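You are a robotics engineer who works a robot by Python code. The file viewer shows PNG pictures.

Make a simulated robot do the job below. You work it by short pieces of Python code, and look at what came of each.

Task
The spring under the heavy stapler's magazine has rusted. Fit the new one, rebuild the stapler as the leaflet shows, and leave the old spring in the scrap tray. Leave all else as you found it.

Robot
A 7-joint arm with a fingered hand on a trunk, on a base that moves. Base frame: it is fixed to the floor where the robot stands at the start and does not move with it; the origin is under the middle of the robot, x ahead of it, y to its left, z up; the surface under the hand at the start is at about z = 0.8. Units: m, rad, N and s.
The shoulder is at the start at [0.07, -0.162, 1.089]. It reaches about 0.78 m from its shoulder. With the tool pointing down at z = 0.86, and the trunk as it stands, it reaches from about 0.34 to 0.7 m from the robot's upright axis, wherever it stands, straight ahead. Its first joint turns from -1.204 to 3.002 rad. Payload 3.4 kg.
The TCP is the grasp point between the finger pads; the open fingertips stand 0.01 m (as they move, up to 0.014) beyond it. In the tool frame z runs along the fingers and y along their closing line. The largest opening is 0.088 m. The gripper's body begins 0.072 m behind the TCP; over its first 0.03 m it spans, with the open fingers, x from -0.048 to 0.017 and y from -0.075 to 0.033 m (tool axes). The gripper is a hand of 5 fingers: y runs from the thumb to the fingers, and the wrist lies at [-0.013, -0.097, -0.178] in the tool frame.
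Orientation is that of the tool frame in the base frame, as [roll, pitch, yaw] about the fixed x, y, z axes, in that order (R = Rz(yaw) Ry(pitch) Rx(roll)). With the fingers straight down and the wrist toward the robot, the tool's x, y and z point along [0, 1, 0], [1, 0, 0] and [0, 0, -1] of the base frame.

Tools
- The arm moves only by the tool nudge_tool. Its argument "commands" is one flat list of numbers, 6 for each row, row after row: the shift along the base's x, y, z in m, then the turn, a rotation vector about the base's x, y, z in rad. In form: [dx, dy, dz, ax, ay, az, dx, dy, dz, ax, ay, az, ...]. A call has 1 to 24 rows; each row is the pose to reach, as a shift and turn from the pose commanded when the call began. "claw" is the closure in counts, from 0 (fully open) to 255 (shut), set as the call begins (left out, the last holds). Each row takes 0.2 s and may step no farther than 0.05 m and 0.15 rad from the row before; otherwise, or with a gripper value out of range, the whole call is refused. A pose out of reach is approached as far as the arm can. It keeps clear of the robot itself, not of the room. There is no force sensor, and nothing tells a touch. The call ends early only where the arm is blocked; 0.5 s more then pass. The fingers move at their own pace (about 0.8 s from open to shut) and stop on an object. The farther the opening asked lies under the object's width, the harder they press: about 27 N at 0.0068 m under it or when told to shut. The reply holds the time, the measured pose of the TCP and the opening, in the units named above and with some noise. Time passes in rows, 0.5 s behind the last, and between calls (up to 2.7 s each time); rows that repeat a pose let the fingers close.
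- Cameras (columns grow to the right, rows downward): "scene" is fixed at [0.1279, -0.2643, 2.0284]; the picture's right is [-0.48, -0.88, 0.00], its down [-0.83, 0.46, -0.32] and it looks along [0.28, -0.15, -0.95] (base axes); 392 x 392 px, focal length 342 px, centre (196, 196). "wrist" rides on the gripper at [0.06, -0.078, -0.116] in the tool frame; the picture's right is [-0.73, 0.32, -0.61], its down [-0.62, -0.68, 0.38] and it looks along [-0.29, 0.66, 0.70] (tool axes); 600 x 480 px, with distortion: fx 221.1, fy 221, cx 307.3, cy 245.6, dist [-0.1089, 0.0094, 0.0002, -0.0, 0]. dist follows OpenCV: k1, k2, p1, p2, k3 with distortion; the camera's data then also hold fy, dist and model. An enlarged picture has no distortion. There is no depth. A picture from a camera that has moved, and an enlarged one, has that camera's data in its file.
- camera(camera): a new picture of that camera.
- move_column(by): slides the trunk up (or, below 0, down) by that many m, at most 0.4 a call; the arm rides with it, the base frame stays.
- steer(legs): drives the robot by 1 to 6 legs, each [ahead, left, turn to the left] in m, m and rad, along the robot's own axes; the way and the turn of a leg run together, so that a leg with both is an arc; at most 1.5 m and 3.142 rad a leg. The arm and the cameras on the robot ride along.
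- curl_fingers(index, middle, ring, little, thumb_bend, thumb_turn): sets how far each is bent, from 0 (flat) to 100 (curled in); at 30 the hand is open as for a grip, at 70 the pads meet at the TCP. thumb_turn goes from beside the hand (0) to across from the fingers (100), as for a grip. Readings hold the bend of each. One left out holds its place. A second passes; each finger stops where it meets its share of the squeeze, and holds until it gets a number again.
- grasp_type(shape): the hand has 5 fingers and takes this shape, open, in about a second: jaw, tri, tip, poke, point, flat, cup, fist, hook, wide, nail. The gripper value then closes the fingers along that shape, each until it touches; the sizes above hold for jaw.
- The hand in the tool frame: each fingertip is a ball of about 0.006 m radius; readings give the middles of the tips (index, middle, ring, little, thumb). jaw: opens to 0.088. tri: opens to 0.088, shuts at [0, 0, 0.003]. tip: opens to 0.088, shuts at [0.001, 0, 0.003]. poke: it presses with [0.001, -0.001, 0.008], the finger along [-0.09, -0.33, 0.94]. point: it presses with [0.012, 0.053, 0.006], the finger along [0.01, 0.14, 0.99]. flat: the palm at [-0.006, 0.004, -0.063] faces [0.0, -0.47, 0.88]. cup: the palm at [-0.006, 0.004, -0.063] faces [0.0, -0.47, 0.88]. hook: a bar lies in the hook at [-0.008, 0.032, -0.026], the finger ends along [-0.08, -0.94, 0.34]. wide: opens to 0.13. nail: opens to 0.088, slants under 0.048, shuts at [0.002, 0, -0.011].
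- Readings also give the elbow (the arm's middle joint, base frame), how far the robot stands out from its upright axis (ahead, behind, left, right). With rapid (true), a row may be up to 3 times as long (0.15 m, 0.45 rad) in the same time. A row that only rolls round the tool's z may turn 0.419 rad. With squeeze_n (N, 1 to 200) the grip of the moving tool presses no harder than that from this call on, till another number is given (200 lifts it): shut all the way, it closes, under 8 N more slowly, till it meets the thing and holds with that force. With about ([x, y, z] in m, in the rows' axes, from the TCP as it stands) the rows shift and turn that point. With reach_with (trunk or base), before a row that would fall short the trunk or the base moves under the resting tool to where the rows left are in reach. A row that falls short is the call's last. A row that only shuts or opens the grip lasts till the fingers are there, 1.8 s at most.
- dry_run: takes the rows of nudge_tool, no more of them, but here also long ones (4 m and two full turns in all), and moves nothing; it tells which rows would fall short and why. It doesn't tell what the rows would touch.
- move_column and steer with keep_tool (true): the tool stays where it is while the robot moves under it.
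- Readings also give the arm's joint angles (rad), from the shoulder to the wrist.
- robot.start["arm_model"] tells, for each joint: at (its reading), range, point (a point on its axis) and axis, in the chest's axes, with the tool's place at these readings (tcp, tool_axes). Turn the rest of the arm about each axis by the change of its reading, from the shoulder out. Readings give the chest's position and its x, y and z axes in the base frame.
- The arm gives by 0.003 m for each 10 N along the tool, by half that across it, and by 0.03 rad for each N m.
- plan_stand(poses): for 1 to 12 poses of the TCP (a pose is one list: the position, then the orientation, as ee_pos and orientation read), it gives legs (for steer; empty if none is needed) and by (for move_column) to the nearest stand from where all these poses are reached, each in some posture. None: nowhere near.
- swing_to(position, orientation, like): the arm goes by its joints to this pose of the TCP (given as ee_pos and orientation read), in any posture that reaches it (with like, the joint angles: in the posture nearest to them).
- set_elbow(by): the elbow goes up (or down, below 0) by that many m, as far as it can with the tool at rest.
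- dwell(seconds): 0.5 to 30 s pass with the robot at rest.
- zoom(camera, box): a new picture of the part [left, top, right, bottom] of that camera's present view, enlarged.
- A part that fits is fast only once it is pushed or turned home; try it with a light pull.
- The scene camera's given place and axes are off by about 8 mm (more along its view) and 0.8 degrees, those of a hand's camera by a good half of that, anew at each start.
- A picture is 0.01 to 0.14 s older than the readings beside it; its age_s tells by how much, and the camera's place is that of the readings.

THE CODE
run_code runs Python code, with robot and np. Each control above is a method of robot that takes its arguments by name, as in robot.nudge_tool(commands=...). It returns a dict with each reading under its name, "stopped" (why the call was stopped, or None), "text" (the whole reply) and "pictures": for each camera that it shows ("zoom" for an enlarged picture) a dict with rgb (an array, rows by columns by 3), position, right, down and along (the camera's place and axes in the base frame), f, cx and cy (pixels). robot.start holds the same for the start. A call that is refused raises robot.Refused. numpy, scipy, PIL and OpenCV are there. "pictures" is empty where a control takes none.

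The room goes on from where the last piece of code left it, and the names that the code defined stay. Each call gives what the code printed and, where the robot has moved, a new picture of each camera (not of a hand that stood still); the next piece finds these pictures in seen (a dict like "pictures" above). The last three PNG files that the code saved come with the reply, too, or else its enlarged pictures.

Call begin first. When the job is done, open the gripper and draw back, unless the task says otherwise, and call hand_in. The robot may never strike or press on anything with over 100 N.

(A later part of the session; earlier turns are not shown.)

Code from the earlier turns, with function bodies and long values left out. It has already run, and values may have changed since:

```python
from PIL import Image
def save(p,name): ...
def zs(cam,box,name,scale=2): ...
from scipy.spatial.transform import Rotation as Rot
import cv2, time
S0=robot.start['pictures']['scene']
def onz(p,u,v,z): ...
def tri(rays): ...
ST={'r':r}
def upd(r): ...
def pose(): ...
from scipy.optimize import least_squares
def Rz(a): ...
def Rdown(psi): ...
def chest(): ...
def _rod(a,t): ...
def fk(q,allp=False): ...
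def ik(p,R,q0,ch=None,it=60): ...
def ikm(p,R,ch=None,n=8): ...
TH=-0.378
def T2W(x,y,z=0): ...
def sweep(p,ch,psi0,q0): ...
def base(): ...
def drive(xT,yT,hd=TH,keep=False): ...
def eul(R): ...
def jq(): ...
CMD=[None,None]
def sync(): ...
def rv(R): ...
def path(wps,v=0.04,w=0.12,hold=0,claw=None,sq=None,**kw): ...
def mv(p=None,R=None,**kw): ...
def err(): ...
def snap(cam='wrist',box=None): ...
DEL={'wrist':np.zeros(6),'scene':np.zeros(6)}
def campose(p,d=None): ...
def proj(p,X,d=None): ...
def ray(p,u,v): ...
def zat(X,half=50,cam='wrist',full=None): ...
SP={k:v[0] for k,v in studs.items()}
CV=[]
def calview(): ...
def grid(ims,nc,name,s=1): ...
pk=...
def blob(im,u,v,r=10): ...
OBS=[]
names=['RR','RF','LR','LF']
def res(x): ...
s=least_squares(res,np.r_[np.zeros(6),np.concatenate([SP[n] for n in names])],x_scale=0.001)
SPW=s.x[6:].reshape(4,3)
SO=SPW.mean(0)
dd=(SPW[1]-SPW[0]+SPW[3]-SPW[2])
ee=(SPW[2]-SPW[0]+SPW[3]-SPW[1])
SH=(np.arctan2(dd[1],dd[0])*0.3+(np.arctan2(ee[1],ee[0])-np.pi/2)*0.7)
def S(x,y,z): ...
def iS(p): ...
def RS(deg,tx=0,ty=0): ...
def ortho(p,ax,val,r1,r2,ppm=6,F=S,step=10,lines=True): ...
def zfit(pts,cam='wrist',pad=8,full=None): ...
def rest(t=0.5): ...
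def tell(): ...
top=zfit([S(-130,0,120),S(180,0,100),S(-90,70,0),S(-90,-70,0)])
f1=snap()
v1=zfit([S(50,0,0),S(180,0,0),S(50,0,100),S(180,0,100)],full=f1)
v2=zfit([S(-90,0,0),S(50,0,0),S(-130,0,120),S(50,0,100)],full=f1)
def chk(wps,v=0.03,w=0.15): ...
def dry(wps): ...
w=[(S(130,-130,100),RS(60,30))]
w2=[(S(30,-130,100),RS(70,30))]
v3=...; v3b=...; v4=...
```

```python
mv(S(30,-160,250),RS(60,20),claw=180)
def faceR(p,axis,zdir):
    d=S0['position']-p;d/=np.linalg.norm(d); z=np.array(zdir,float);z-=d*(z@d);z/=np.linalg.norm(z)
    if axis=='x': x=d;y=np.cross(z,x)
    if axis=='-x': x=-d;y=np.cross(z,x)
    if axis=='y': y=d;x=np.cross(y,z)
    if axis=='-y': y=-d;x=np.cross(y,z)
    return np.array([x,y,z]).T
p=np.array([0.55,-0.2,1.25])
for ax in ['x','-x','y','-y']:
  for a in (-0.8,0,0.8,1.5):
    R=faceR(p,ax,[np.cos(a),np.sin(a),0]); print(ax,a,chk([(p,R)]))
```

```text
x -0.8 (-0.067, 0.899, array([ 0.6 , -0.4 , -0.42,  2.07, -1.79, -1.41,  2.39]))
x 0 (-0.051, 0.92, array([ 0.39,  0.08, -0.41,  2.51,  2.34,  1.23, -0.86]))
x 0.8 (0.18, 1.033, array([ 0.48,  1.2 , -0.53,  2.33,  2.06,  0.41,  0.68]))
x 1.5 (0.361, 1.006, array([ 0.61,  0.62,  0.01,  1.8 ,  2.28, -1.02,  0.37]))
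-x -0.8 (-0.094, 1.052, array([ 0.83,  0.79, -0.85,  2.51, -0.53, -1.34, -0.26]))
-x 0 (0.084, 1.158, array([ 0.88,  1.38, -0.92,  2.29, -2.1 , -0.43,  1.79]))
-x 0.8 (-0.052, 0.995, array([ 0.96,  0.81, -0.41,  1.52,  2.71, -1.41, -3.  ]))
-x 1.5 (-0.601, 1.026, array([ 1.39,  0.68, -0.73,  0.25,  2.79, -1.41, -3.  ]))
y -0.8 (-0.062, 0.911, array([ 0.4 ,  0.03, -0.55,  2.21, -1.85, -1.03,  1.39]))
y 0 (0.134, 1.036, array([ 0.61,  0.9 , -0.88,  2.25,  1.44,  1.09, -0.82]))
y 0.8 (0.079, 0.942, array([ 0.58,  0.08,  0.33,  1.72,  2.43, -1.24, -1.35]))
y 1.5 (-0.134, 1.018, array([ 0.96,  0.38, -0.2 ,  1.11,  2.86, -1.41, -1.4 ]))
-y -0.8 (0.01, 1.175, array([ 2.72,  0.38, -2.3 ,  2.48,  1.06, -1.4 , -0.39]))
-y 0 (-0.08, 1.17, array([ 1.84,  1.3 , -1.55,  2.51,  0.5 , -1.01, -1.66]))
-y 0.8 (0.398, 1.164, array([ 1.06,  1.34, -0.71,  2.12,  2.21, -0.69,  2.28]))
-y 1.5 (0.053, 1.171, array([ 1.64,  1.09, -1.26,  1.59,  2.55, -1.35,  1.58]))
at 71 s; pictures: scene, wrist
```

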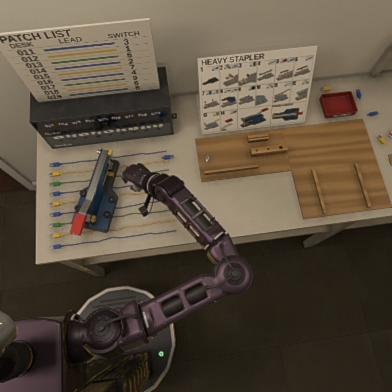

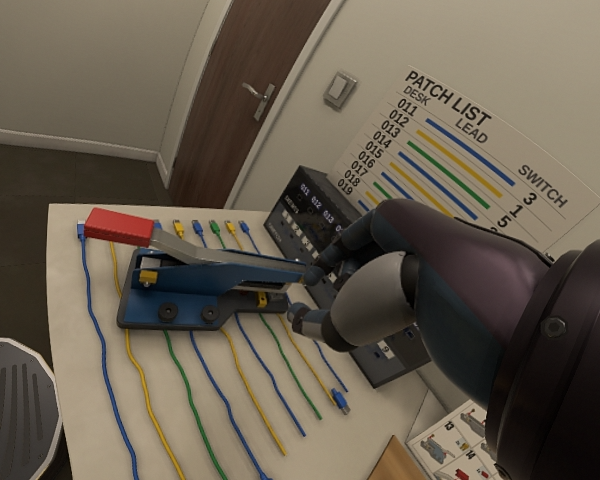

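```python
def TF(ee):
    return lambda x,y,z: ee[0]+ee[1]@np.array([x,y,z])/1000.
p=np.array([0.55,-0.2,1.25])
R=faceR(p,'x',[np.cos(1.2),np.sin(1.2),0]); print(chk([(p,R)]))
mv(p,R,hold=2);rest();tell();F=TF(pose());print(ST['r']['fingertips'])
hx=zfit([F(0,70,20),F(0,-70,20),F(0,70,-150),F(0,-130,-150)],cam='scene')
Image.fromarray(ortho(hx,'x',0,(-130,80),(-170,30),5,F=F)).save('a.png')
R=faceR(p,'-y',[np.cos(0.8),np.sin(0.8),0]); c=chk([(p,R)]);print(c)
if c[0]>0.05:
    mv(p,R,hold=2);rest();tell();F=TF(pose())
    hy=zfit([F(90,0,20),F(-70,0,20),F(90,0,-150),F(-70,0,-150)],cam='scene')
    Image.fromarray(ortho(hy,'y',0,(-80,120),(-170,30),5,F=F)).save('b.png')
```

```text
(0.301, 0.982, array([ 0.43,  0.64,  0.07,  2.03,  2.09, -0.68,  0.53]))
S [-22.4 -91.4 451.5] err [-0.5  0.5  1.5] [0.11 0.04 0.01] grip 0.0268 q [ 0.487  1.002 -0.278  2.037  2.878 -0.393 -0.143]
[[-0.0002, 0.0186, 0.0032], [-0.0079, -0.0038, -0.039], [-0.0215, -0.0059, -0.0455], [-0.0306, -0.0069, -0.0518], [0.0004, -0.0195, 0.001]]
(0.321, 1.041, array([ 0.86,  1.26, -0.45,  2.11,  2.1 , -0.79,  2.37]))
S [-23.3 -90.9 451.3] err [-1.3  1.   1.3] [-0.19  0.07 -0.07] grip 0.0268 q [ 1.344  1.381 -1.033  2.121  2.29  -0.634  2.231]
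at 78 s; pictures: scene, wrist, a.png, b.png
```

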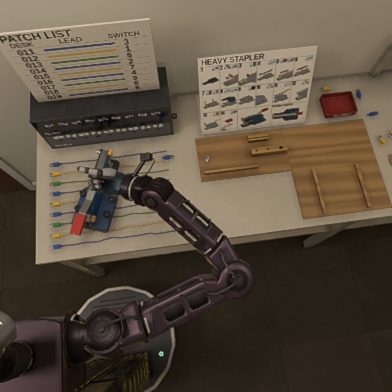

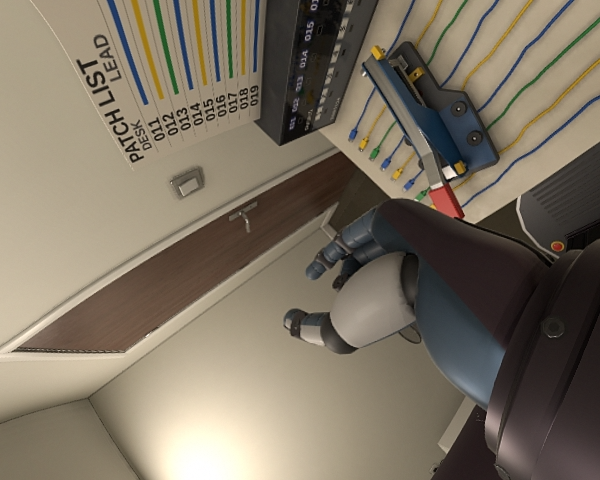

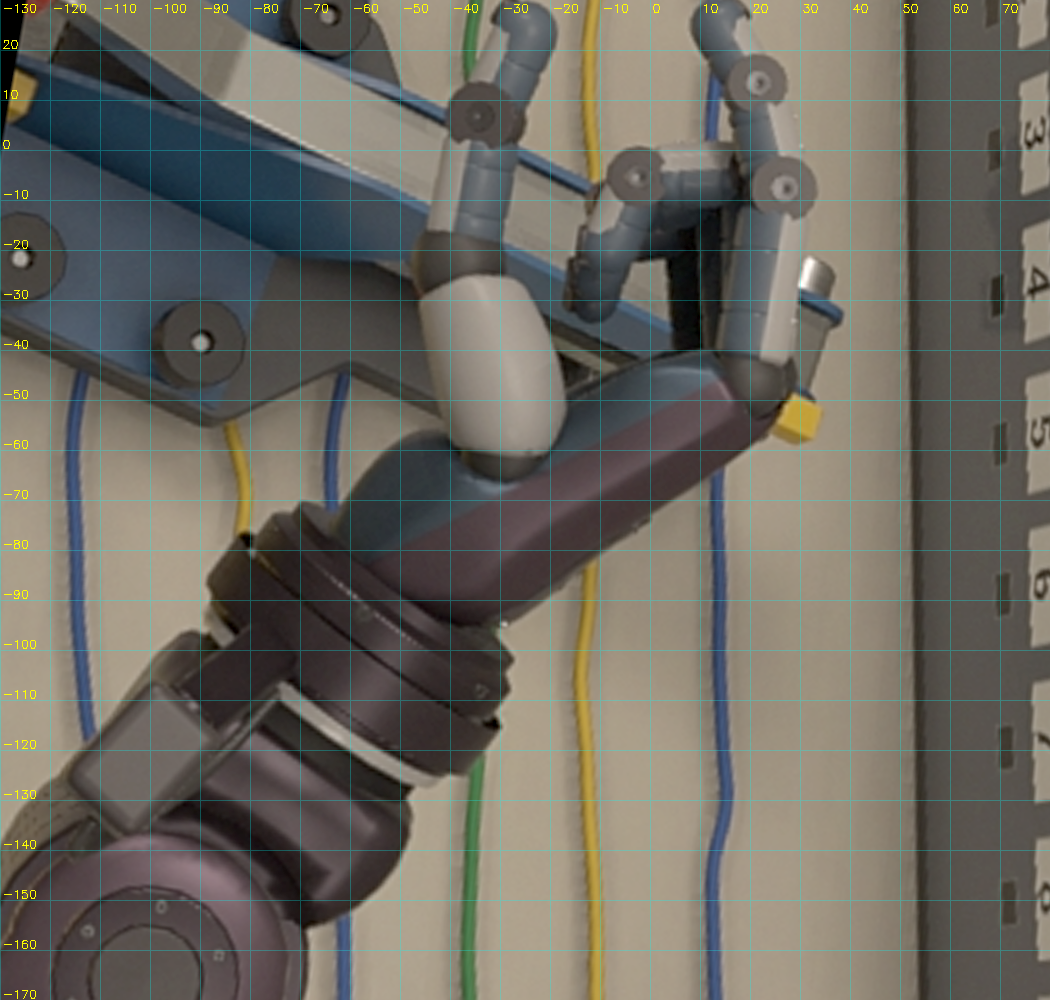

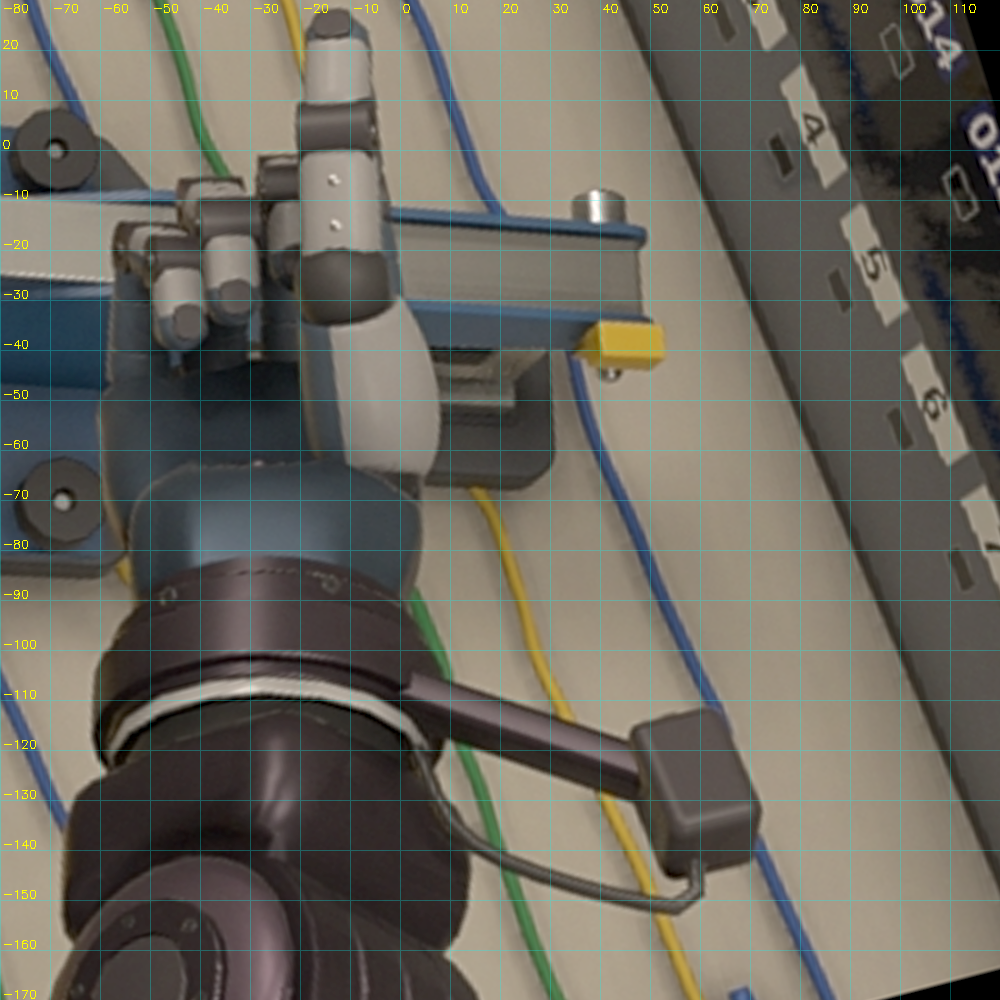

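```python
w=[(S(0,-60,330),RS(30,0)),(S(60,-40,220),RS(30,0,20))]; print(chk(w))
path(w,hold=2);rest();tell()
STUD={'RR':S(-29,-54,32.4),'RF':S(29,-54,32.4),'LR':S(-29,54,32.4),'LF':S(29,54,32.4)}
full=snap(); z=zfit(list(STUD.values()),full=full,pad=15); box=z['box']
def studoff(z,keys=('RR','RF','LR','LF')):
    o=[]
    for k in keys:
        uv=proj(z,STUD[k]); g=cv2.GaussianBlur(z['rgb'].astype(float).mean(2),(0,0),3); g=g-cv2.GaussianBlur(g,(0,0),8); u,v=uv.astype(int); r=14
        w=g[v-r:v+r+1,u-r:u+r+1]; j,i=np.unravel_index(w.argmax(),w.shape); b,a=blob(z['rgb'],u-r+i,v-r+j)
        o.append(iS(onz(z,b[0],b[1],STUD[k][2]))-iS(STUD[k]))
    return np.mean(o,0)[:2]
p0=CMD[0].copy()
for d in [0,.5,1,1.5,2,2.5,3,3.5,4,3.5,3,2.5,2,1.5,1,.5,0]:
    mv(p0+Rz(SH)@np.array([0,d/1000,0])); z=snap('wrist',box); m=iS(pose()[0])-iS(p0); print(d,m.round(2),'true',(m[:2]-studoff(z)).round(2))
grid([z['rgb']],1,'a.png')
```

```text
(0.178, 1.163, array([ 1.75,  0.71, -1.79,  1.57,  1.61, -1.11,  0.75]))
S [ 58.7 -38.1 217.1] err [-1.3  1.9 -2.9] [-0.05 -0.14  0.17] grip 0.0268 q [ 1.798  0.7   -1.857  1.578  1.637 -1.066  0.754]
0 [-1.26  1.87 -2.9 ] true [-1.59 -0.31]
0.5 [-1.19  1.8  -2.8 ] true [-1.5  -0.44]
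1 [-0.91  1.78  0.2 ] true [-1.88  0.58]
1.5 [-0.83  1.85  0.3 ] true [-1.8  0.7]
2 [-0.9   2.98  0.  ] true [-0.2   1.94]
2.5 [-0.9   2.98  0.  ] true [-0.21  1.96]
3 [-0.89  3.27  0.2 ] true [-0.44  3.28]
3.5 [-0.75  3.26  0.3 ] true [-0.3   3.18]
4 [-0.63  5.09 -1.  ] true [-1.11  5.21]
3.5 [-0.28  5.    0.9 ] true [-0.82  5.21]
3 [-0.28  5.    1.  ] true [-0.85  5.21]
2.5 [-1.58  3.45 -0.3 ] true [-2.47  3.2 ]
2 [-0.26  3.01  0.8 ] true [-0.81  1.28]
1.5 [-0.07  2.65 -0.4 ] true [-0.12  1.99]
1 [-0.01  2.57 -0.3 ] true [-0.09  1.84]
0.5 [ 0.01  1.79 -0.9 ] true [-0.81  0.35]
0 [-1.22  1.37 -0.5 ] true [-2.45  0.97]
at 92 s; pictures: scene, wrist, a.png
```

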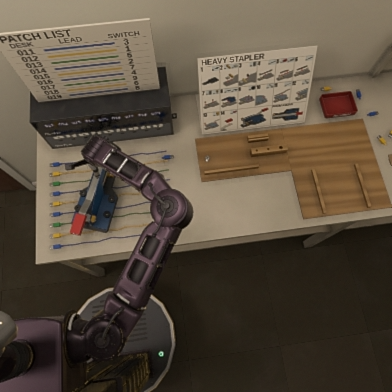

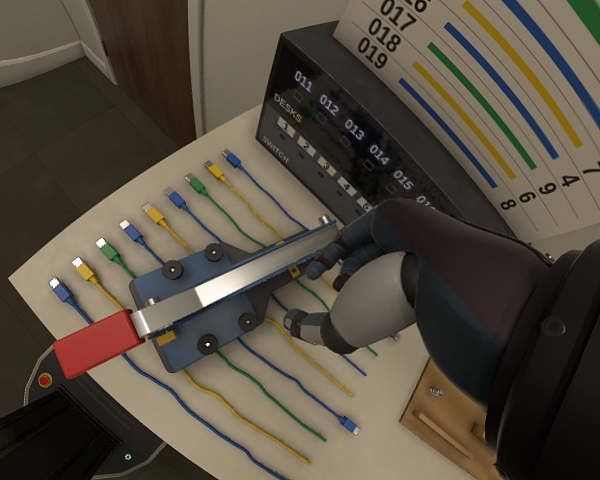

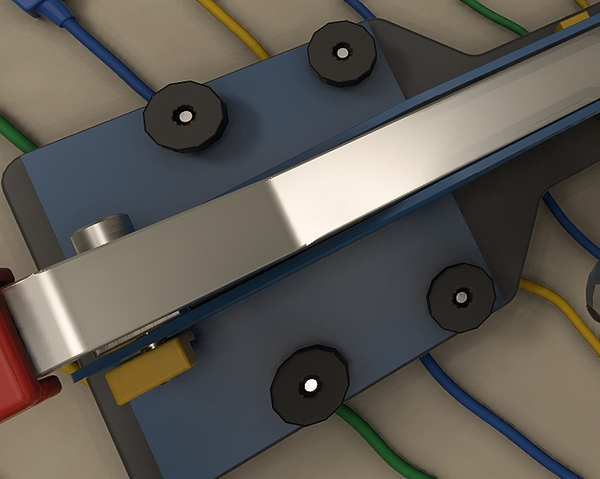

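```python
mv(p0+np.array([0.01,0.01,0]));
for i in range(10):
    mv(hold=3); z=snap('wrist',box); m=iS(pose()[0])-iS(CMD[0]); print(ST['r']['time_s'],m.round(2),np.degrees(err()[1]).round(2),'true',(m[:2]-studoff(z)).round(2),jq())
mv(p0)
for i in range(6):
    rest(1); z=snap('wrist',box); m=iS(pose()[0])-iS(CMD[0]); print(ST['r']['time_s'],m.round(2),np.degrees(err()[1]).round(2),'true',(m[:2]-studoff(z)).round(2),jq())
```

```text
93.3 [0.14 0.3  0.7 ] [-0.13 -0.07  0.17] true [ 0.83 -0.73] [ 1.789  0.656 -1.843  1.543  1.639 -1.075  0.764]
94.2 [0.14 0.44 1.  ] [-0.13 -0.07  0.17] true [ 0.79 -0.55] [ 1.791  0.654 -1.841  1.543  1.639 -1.075  0.764]
95.1 [0.21 0.36 0.9 ] [-0.13 -0.07  0.17] true [ 0.89 -0.65] [ 1.791  0.654 -1.841  1.543  1.639 -1.075  0.764]
96.0 [0.21 0.36 0.9 ] [-0.13 -0.07  0.17] true [ 0.87 -0.65] [ 1.791  0.654 -1.841  1.543  1.639 -1.075  0.764]
96.9 [0.21 0.36 0.9 ] [-0.13 -0.07  0.17] true [ 0.88 -0.65] [ 1.791  0.654 -1.841  1.543  1.639 -1.075  0.764]
97.8 [0.21 0.36 0.9 ] [-0.13 -0.07  0.17] true [ 0.88 -0.65] [ 1.791  0.654 -1.841  1.543  1.639 -1.075  0.764]
98.7 [0.21 0.36 0.9 ] [-0.13 -0.07  0.17] true [ 0.88 -0.65] [ 1.791  0.654 -1.841  1.543  1.639 -1.075  0.764]
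99.6 [0.21 0.36 0.9 ] [-0.13 -0.07  0.17] true [ 0.88 -0.65] [ 1.791  0.654 -1.841  1.543  1.639 -1.075  0.764]
100.5 [0.21 0.36 0.9 ] [-0.13 -0.07  0.17] true [ 0.88 -0.65] [ 1.791  0.654 -1.841  1.543  1.639 -1.075  0.764]
101.4 [0.21 0.36 0.9 ] [-0.13 -0.07  0.17] true [ 0.88 -0.65] [ 1.791  0.654 -1.841  1.543  1.639 -1.075  0.764]
103.2 [-0.21  0.39  1.4 ] [-0.25 -0.1   0.28] true [ 0.29 -0.37] [ 1.792  0.7   -1.84   1.574  1.635 -1.079  0.75 ]
104.2 [-0.14  0.46  1.4 ] [-0.25 -0.1   0.28] true [ 0.37 -0.29] [ 1.792  0.7   -1.84   1.574  1.635 -1.079  0.75 ]
105.2 [-0.14  0.46  1.4 ] [-0.25 -0.1   0.28] true [ 0.38 -0.28] [ 1.792  0.7   -1.84   1.574  1.635 -1.079  0.75 ]
106.2 [-0.14  0.46  1.4 ] [-0.25 -0.1   0.28] true [ 0.36 -0.28] [ 1.792  0.7   -1.84   1.574  1.635 -1.079  0.75 ]
107.2 [-0.14  0.46  1.4 ] [-0.25 -0.1   0.28] true [ 0.36 -0.29] [ 1.792  0.7   -1.84   1.574  1.635 -1.079  0.75 ]
108.2 [-0.21  0.39  1.4 ] [-0.25 -0.1   0.28] true [ 0.28 -0.36] [ 1.792  0.7   -1.84   1.574  1.635 -1.079  0.75 ]
at 108 s; pictures: scene, wrist, 208_zoom.png, 210_zoom.png, 212_zoom.png
```

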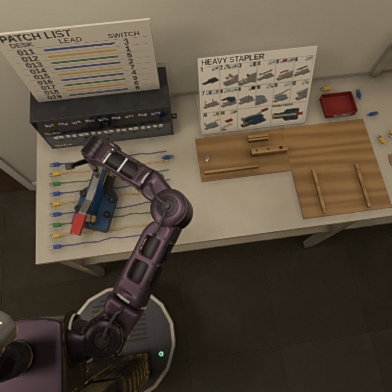

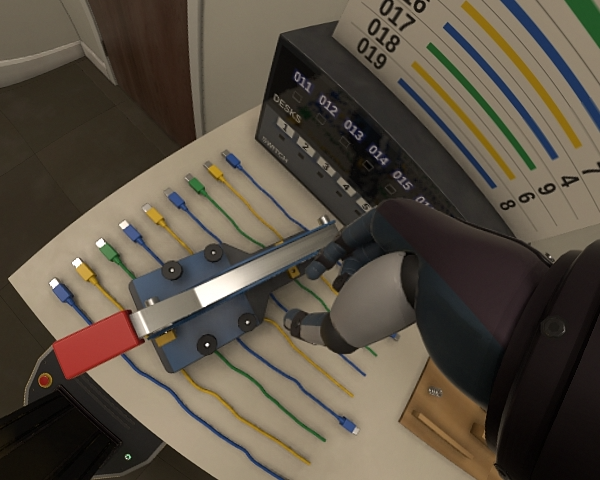

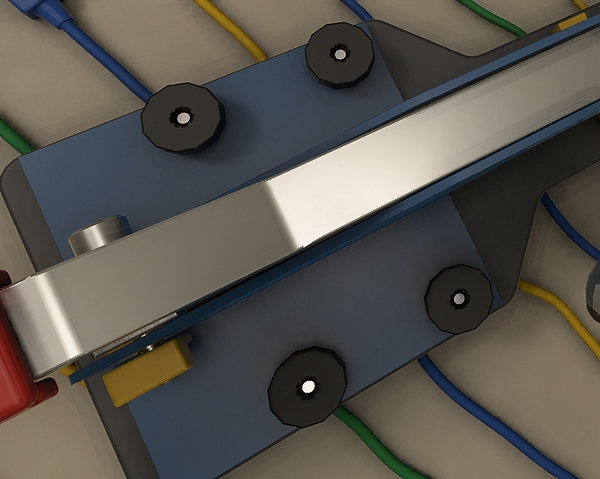

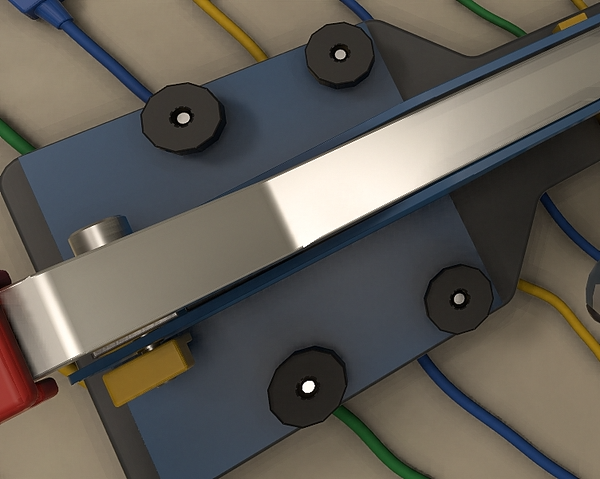

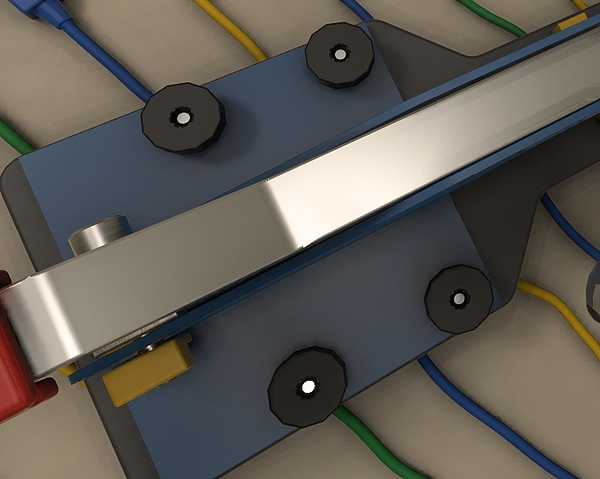

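```python
def camat(C,R):
    "TCP position that puts the wrist camera at C"
    return np.array(C)-R@np.array([0.0597,-0.0728,-0.1102])
fz=snap(); o,Rc=campose(fz); print('cam in tool',pose()[1].T@(o-pose()[0]))
R=RS(25,0,25); w=[(camat(S(135,0,300),R),R)]; print(chk(w),iS(w[0][0]))
path(w,hold=2);rest();tell(); tf=zfit([S(150,-40,100),S(200,40,100)])
R=RS(45,0,25); w=[(camat(S(-50,-25,330),R),R)]; print(chk(w),iS(w[0][0]))
path(w,hold=2);rest();tell(); tr=zfit([S(-90,-40,60),S(-30,40,60)])
grid([ortho(tf,'z',105,(140,205),(-40,40),10,step=5),ortho(tf,'z',91,(140,205),(-40,40),10,step=5)],2,'a.png')
grid([ortho(tr,'z',65,(-95,-30),(-40,40),10,step=5),ortho(tr,'z',47,(-95,-30),(-40,40),10,step=5)],2,'b.png')
print(iS(campose(tf)[0]),iS(campose(tr)[0]))
```

```text
cam in tool [ 0.0628 -0.0742 -0.1097]
(0.177, 1.105, array([ 1.52,  0.23, -1.61,  0.41,  1.75, -1.24,  0.11])) [171.0914 -23.34   161.5781]
S [170.5 -22.7 162.2] err [-0.6  0.6  0.6] [ 0.18 -0.06  0.06] grip 0.0268 q [ 1.534  0.239 -1.721  0.433  1.848 -1.204  0.127]
(0.254, 1.108, array([ 1.59,  0.76, -1.66,  1.75,  1.62, -1.05,  0.64])) [-11.6591 -15.7369 190.5291]
S [-13.  -15.  191.2] err [-1.4  0.8  0.7] [0.06 0.06 0.06] grip 0.0268 q [ 1.681  0.735 -1.794  1.752  1.679 -0.97   0.646]
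[132.8648   2.9415 299.7941] [-53.6678 -22.6746 332.0593]
at 113 s; pictures: scene, wrist, a.png, b.png
```

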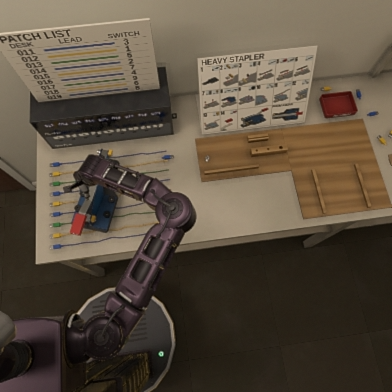

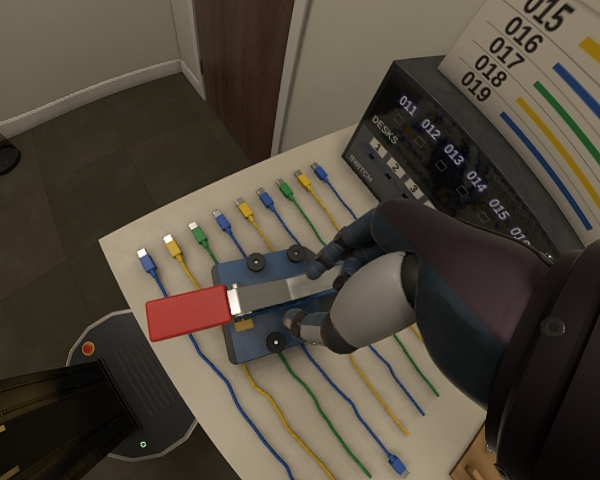

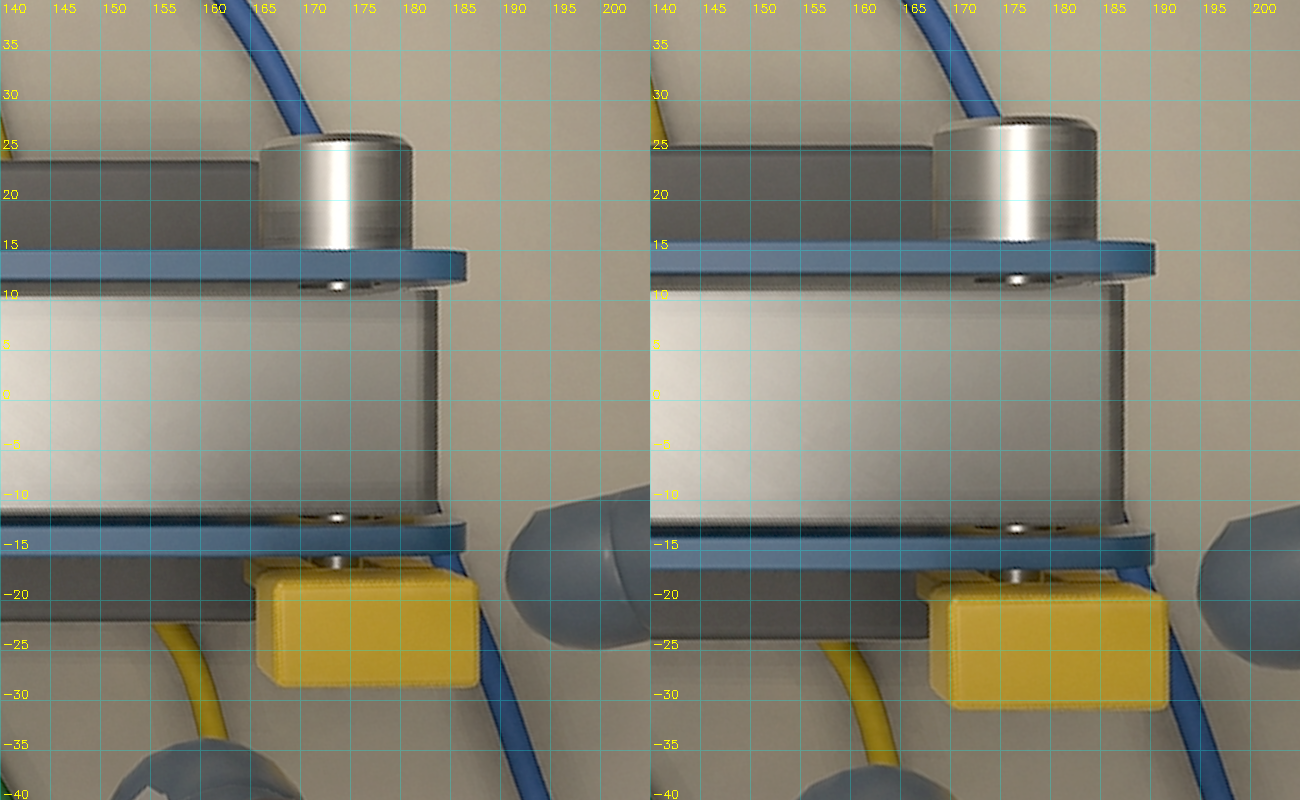

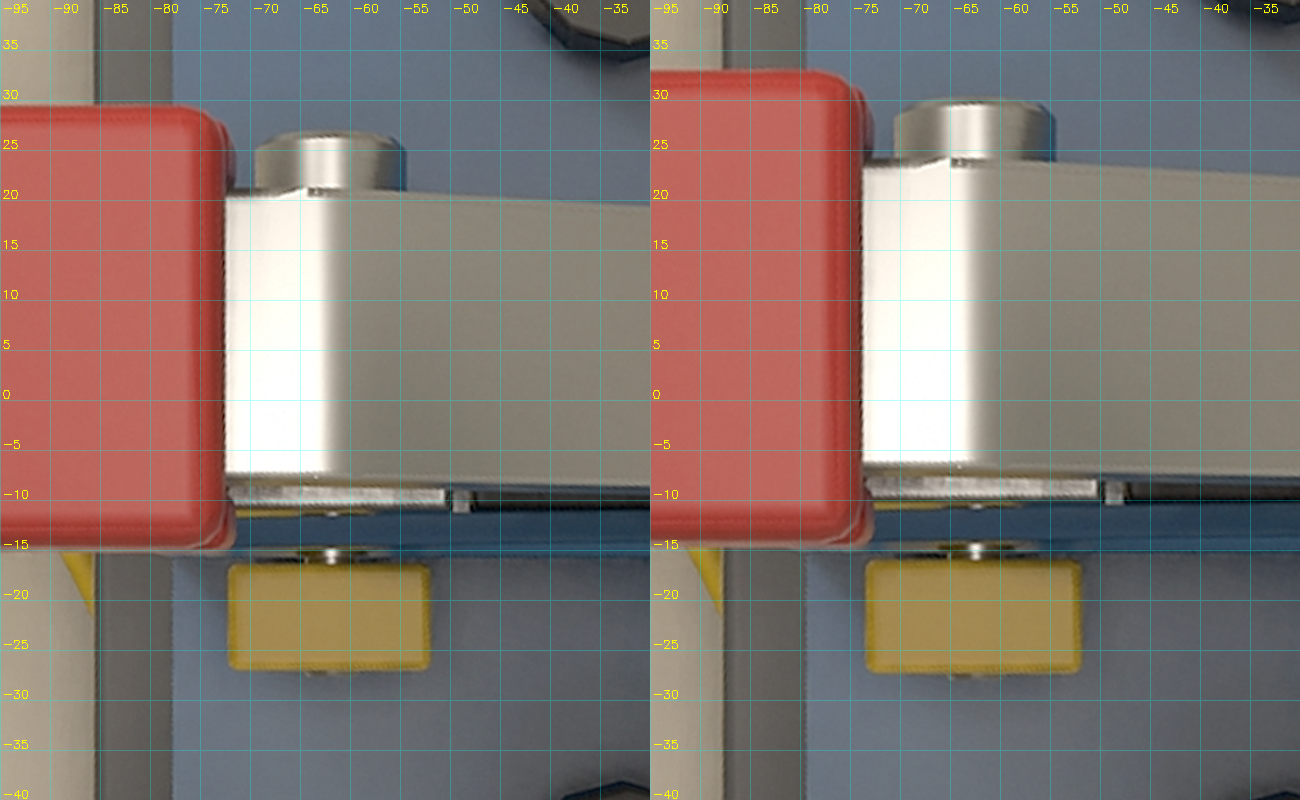

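```python
grid([ortho(v3,'y',-26.5,(155,200),(70,120),10,step=5),ortho(v3b,'y',-26.5,(-85,-40),(25,75),10,step=5),ortho(v4,'y',-26.5,(-85,-40),(25,75),10,step=5)],3,'a.png')
grid([ortho(v4,'y',-54,(-95,60),(-10,50),8,step=5),ortho(v3b,'y',-54,(-95,60),(-10,50),8,step=5)],1,'b.png')
grid([ortho(v4,'y',-65,(-95,60),(-10,30),8,step=5),ortho(v3,'y',-11,(40,195),(10,80),8,step=5)],1,'c.png')
for v in (v3,v4): print(iS(campose(v)[0]))
```

```text
[  39.8141 -212.7062  177.1118]
[ -52.7356 -225.903   171.4476]
at 113 s; pictures: a.png, b.png, c.png
```

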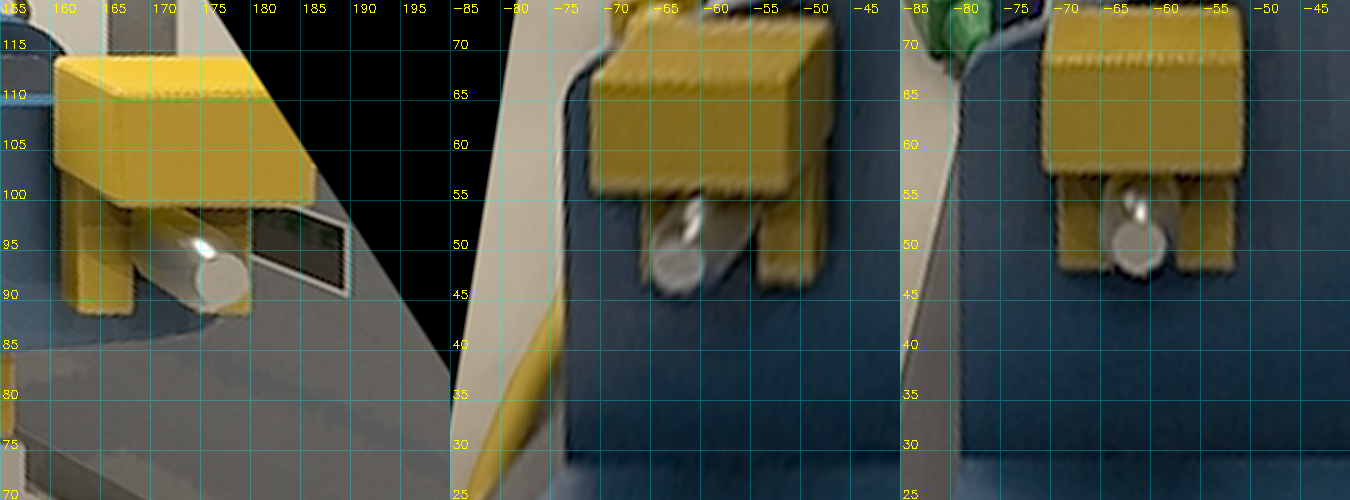

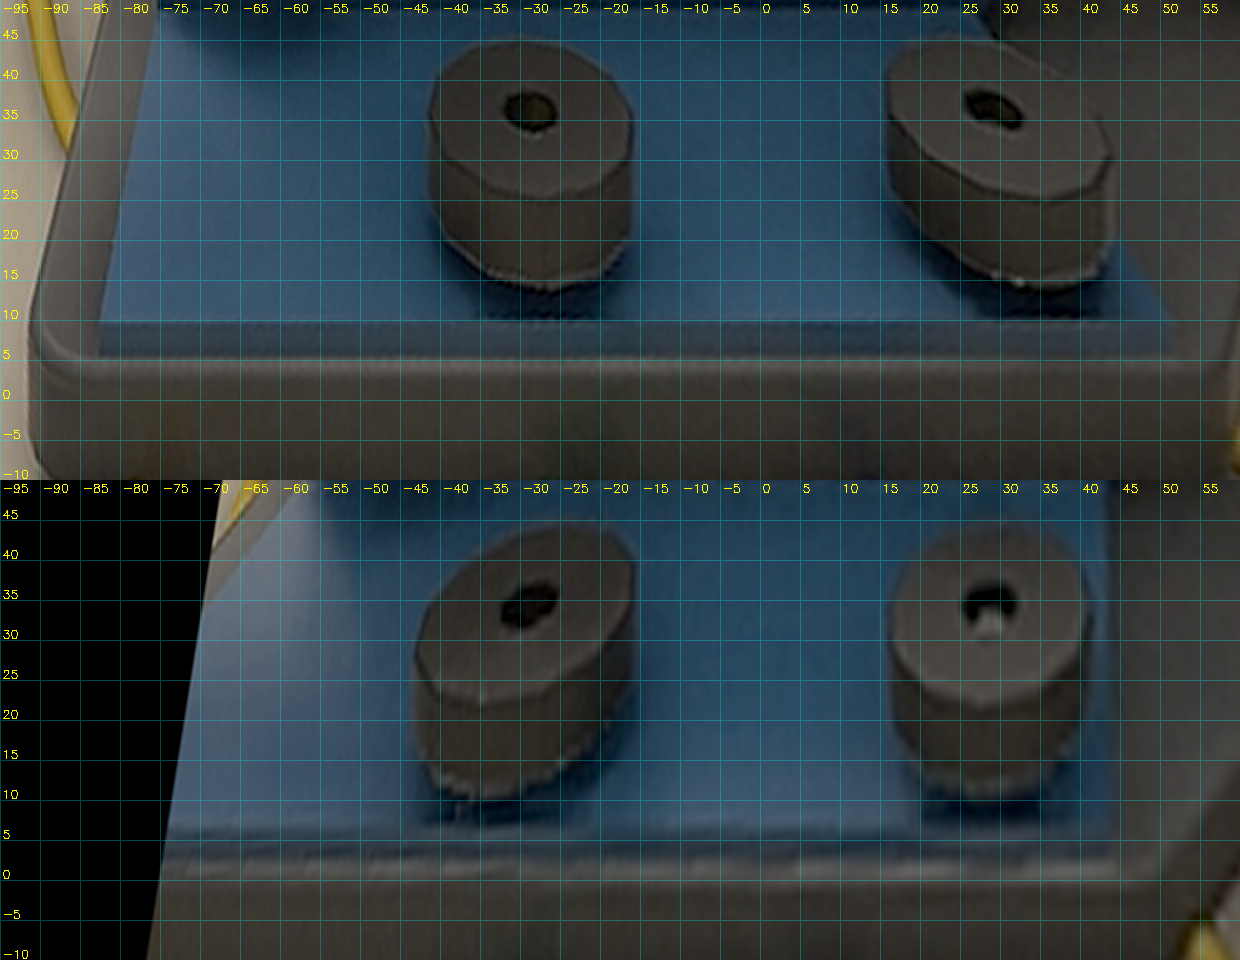

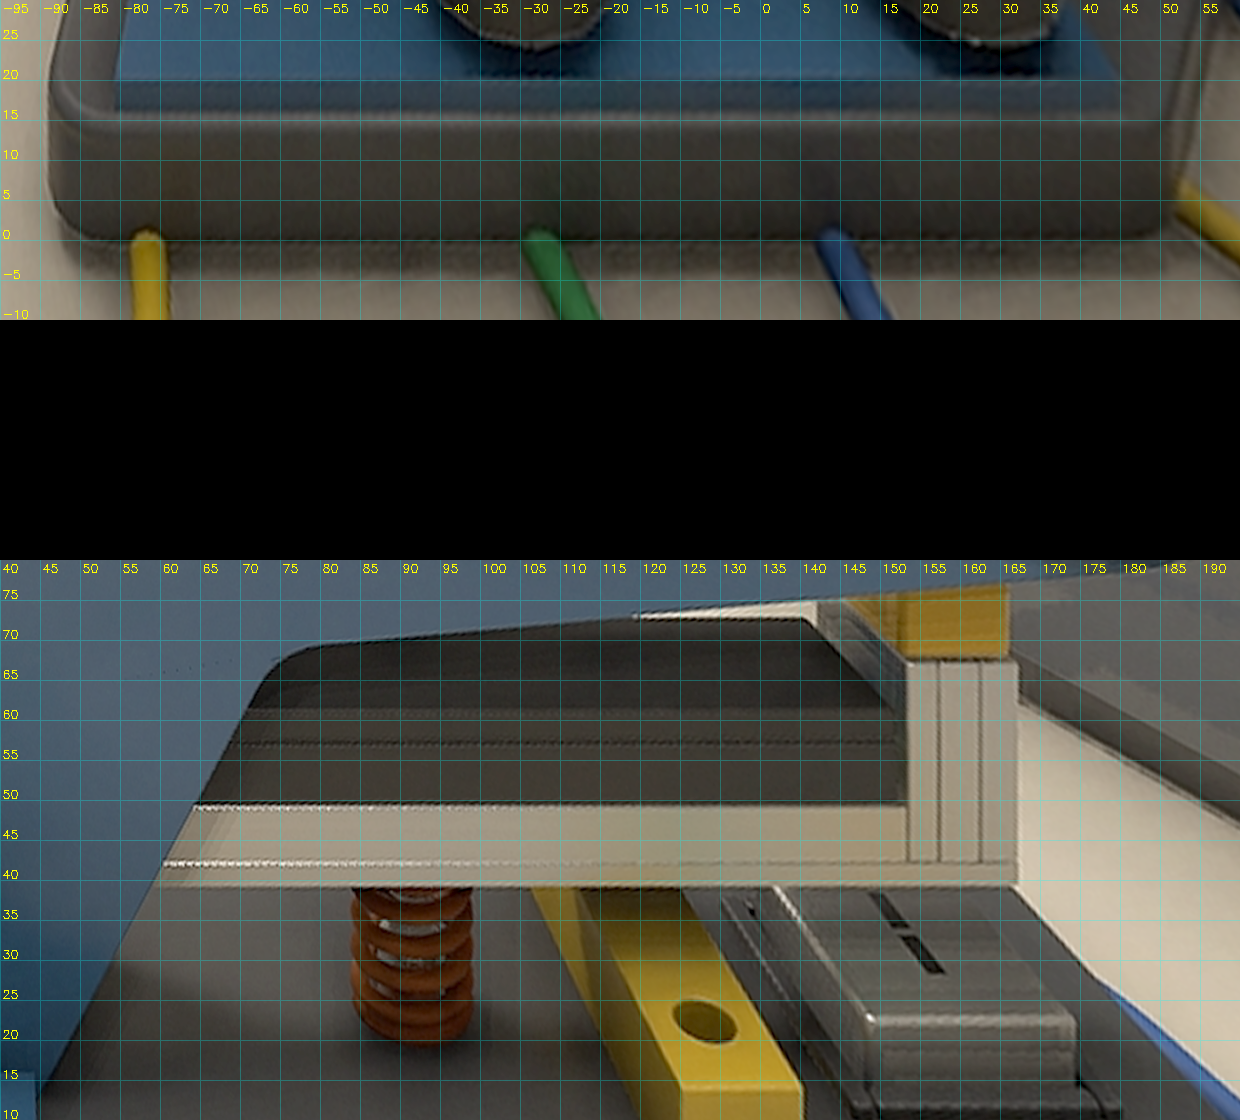

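```python
def T(x,y,z): return T2W(x/1000.,y/1000.,0.8+z/1000.)
def iT(p): return Rz(-TH)@(np.array(p)-[0,0,0.8])*1000
def RT(deg,tx=0,ty=0): return Rz(TH)@Rot.from_rotvec(np.radians([tx,ty,0])).as_matrix()@Rdown(np.radians(deg))
_drive=drive
def drive(xT,yT,hd=TH,keep=False):
    b0=base(); c0=[CMD[0].copy(),CMD[1].copy()]; m0=pose(); _drive(xT,yT,hd,keep); m1=pose()
    sync()
mv(T(600,0,250),RT(15,0,15))
drive(0.13,-0.40)
print(iT(pose()[0]))
BV=[]
for (x,y,z,a,ty) in [(700,-560,150,10,20),(770,-600,120,50,10),(700,-360,130,20,15)]:
    w=[(T(x,y,z),RT(a,0,ty))]; c=chk(w); print(c)
    if c[0]<0.03: continue
    path(w,hold=2);rest(); f=snap(); BV.append((f,zfit([T(700,-470,0),T(870,-470,0),T(700,-640,0),T(870,-640,0)],full=f) if y<-400 else zfit([T(660,-270,0),T(800,-270,0),T(660,-450,0),T(800,-450,0)],full=f)))
grid([b[1]['rgb'] for b in BV],3,'a.png')
```

```text
base [-0.033  -0.4168 -0.392 ] T [ 0.1232 -0.3996]
[ 589.0243 -556.93    250.5   ]
(0.262, 1.097, array([ 1.59,  0.64, -1.78,  1.35,  1.52, -1.1 ,  0.56]))
(0.157, 1.058, array([ 1.38,  0.29, -1.32,  0.2 ,  1.88, -1.26, -1.06]))
(0.301, 1.059, array([ 1.47,  0.23, -1.66,  1.24,  1.31, -1.07,  0.75]))
at 125 s; pictures: scene, wrist, a.png
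```

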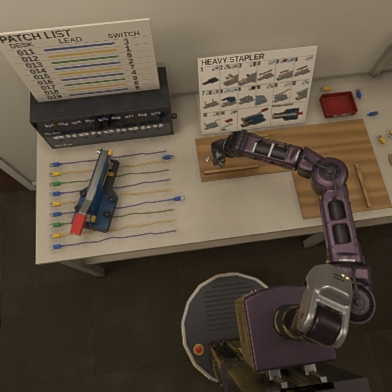

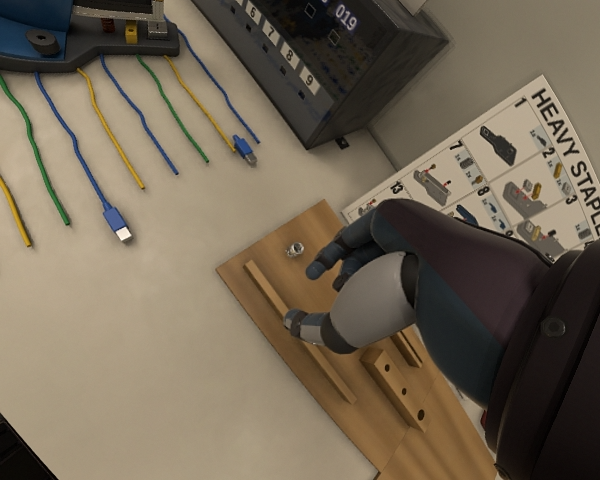

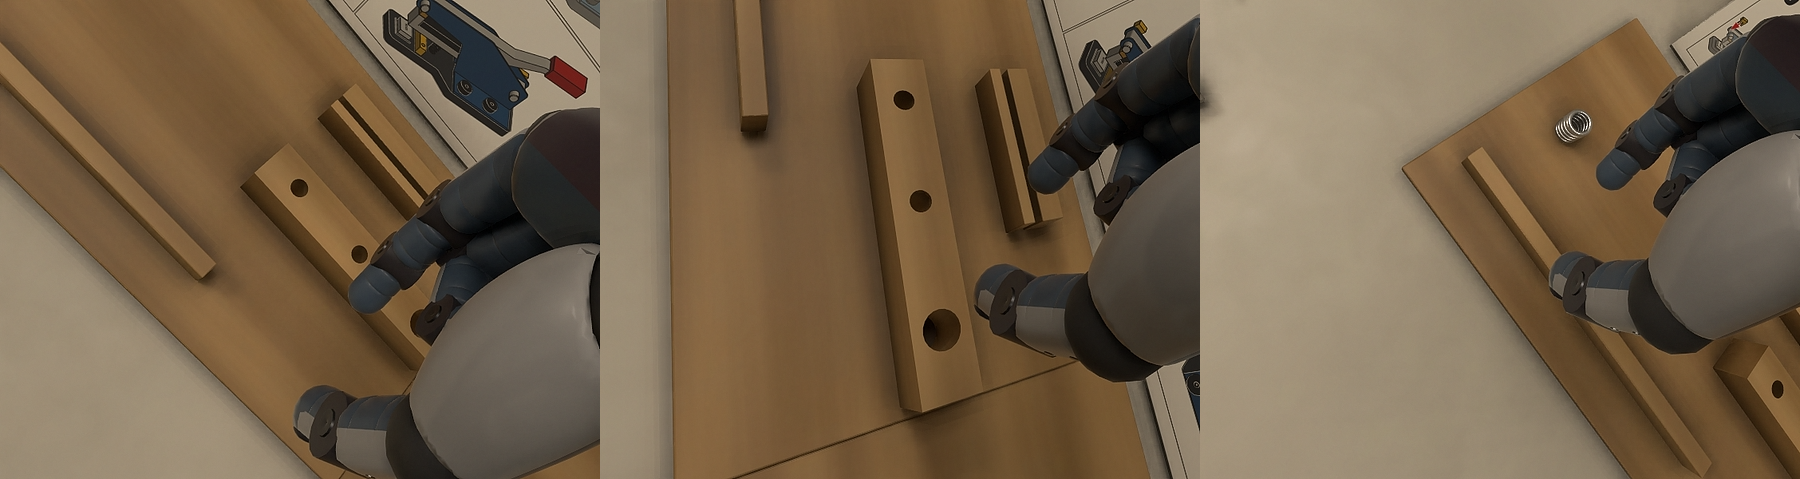

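```python
b0,b1,b2=[b[1] for b in BV]
def tr_(F,*a):
    x,e=tri([ray(p,u,v) for p,u,v in a]); return F(x).round(1),np.array(e)*1000
print('h1',tr_(iT,(b0,299,187),(b1,304,100),(b2,577,389)))
print('h2',tr_(iT,(b0,359,254),(b1,321,201)))
print('blk top corner',tr_(iT,(b0,289,144),(b1,322,59)))
print('blk bot corner',tr_(iT,(b0,240,187),(b1,255,86)))
print('slot top',tr_(iT,(b0,356,85),(b1,427,69)))
print('slot bot',tr_(iT,(b0,318,117),(b1,375,86)))
print('strip',tr_(iT,(b0,201,278),(b1,142,116),(b2,505,473)))
grid([ortho(b1,'z',27,(690,880),(-640,-460),5,F=T),ortho(b2,'z',22,(670,860),(-440,-260),5,F=T)],2,'a.png')
sp=zfit([T(755,-305,0),T(775,-330,25)]); grid([sp['rgb']],1,'b.png',1.5)
```

```text
h1 (array([ 768.9, -524. ,   33.4]), array([0.5, 0.4, 0.5]))
h2 (array([ 770. , -569.3,   31.6]), array([0.2, 0.2]))
blk top corner (array([ 780. , -504.5,   34.7]), array([0.1, 0.1]))
blk bot corner (array([ 756.3, -504. ,    4.8]), array([0.1, 0.1]))
slot top (array([ 840.8, -504.1,   24.7]), array([0.7, 0.7]))
slot bot (array([ 820.9, -503.2,    2.3]), array([0.2, 0.2]))
strip (array([ 707.6, -524.1,   21.2]), array([1.4, 0.7, 2.1]))
at 125 s; pictures: a.png, b.png
```

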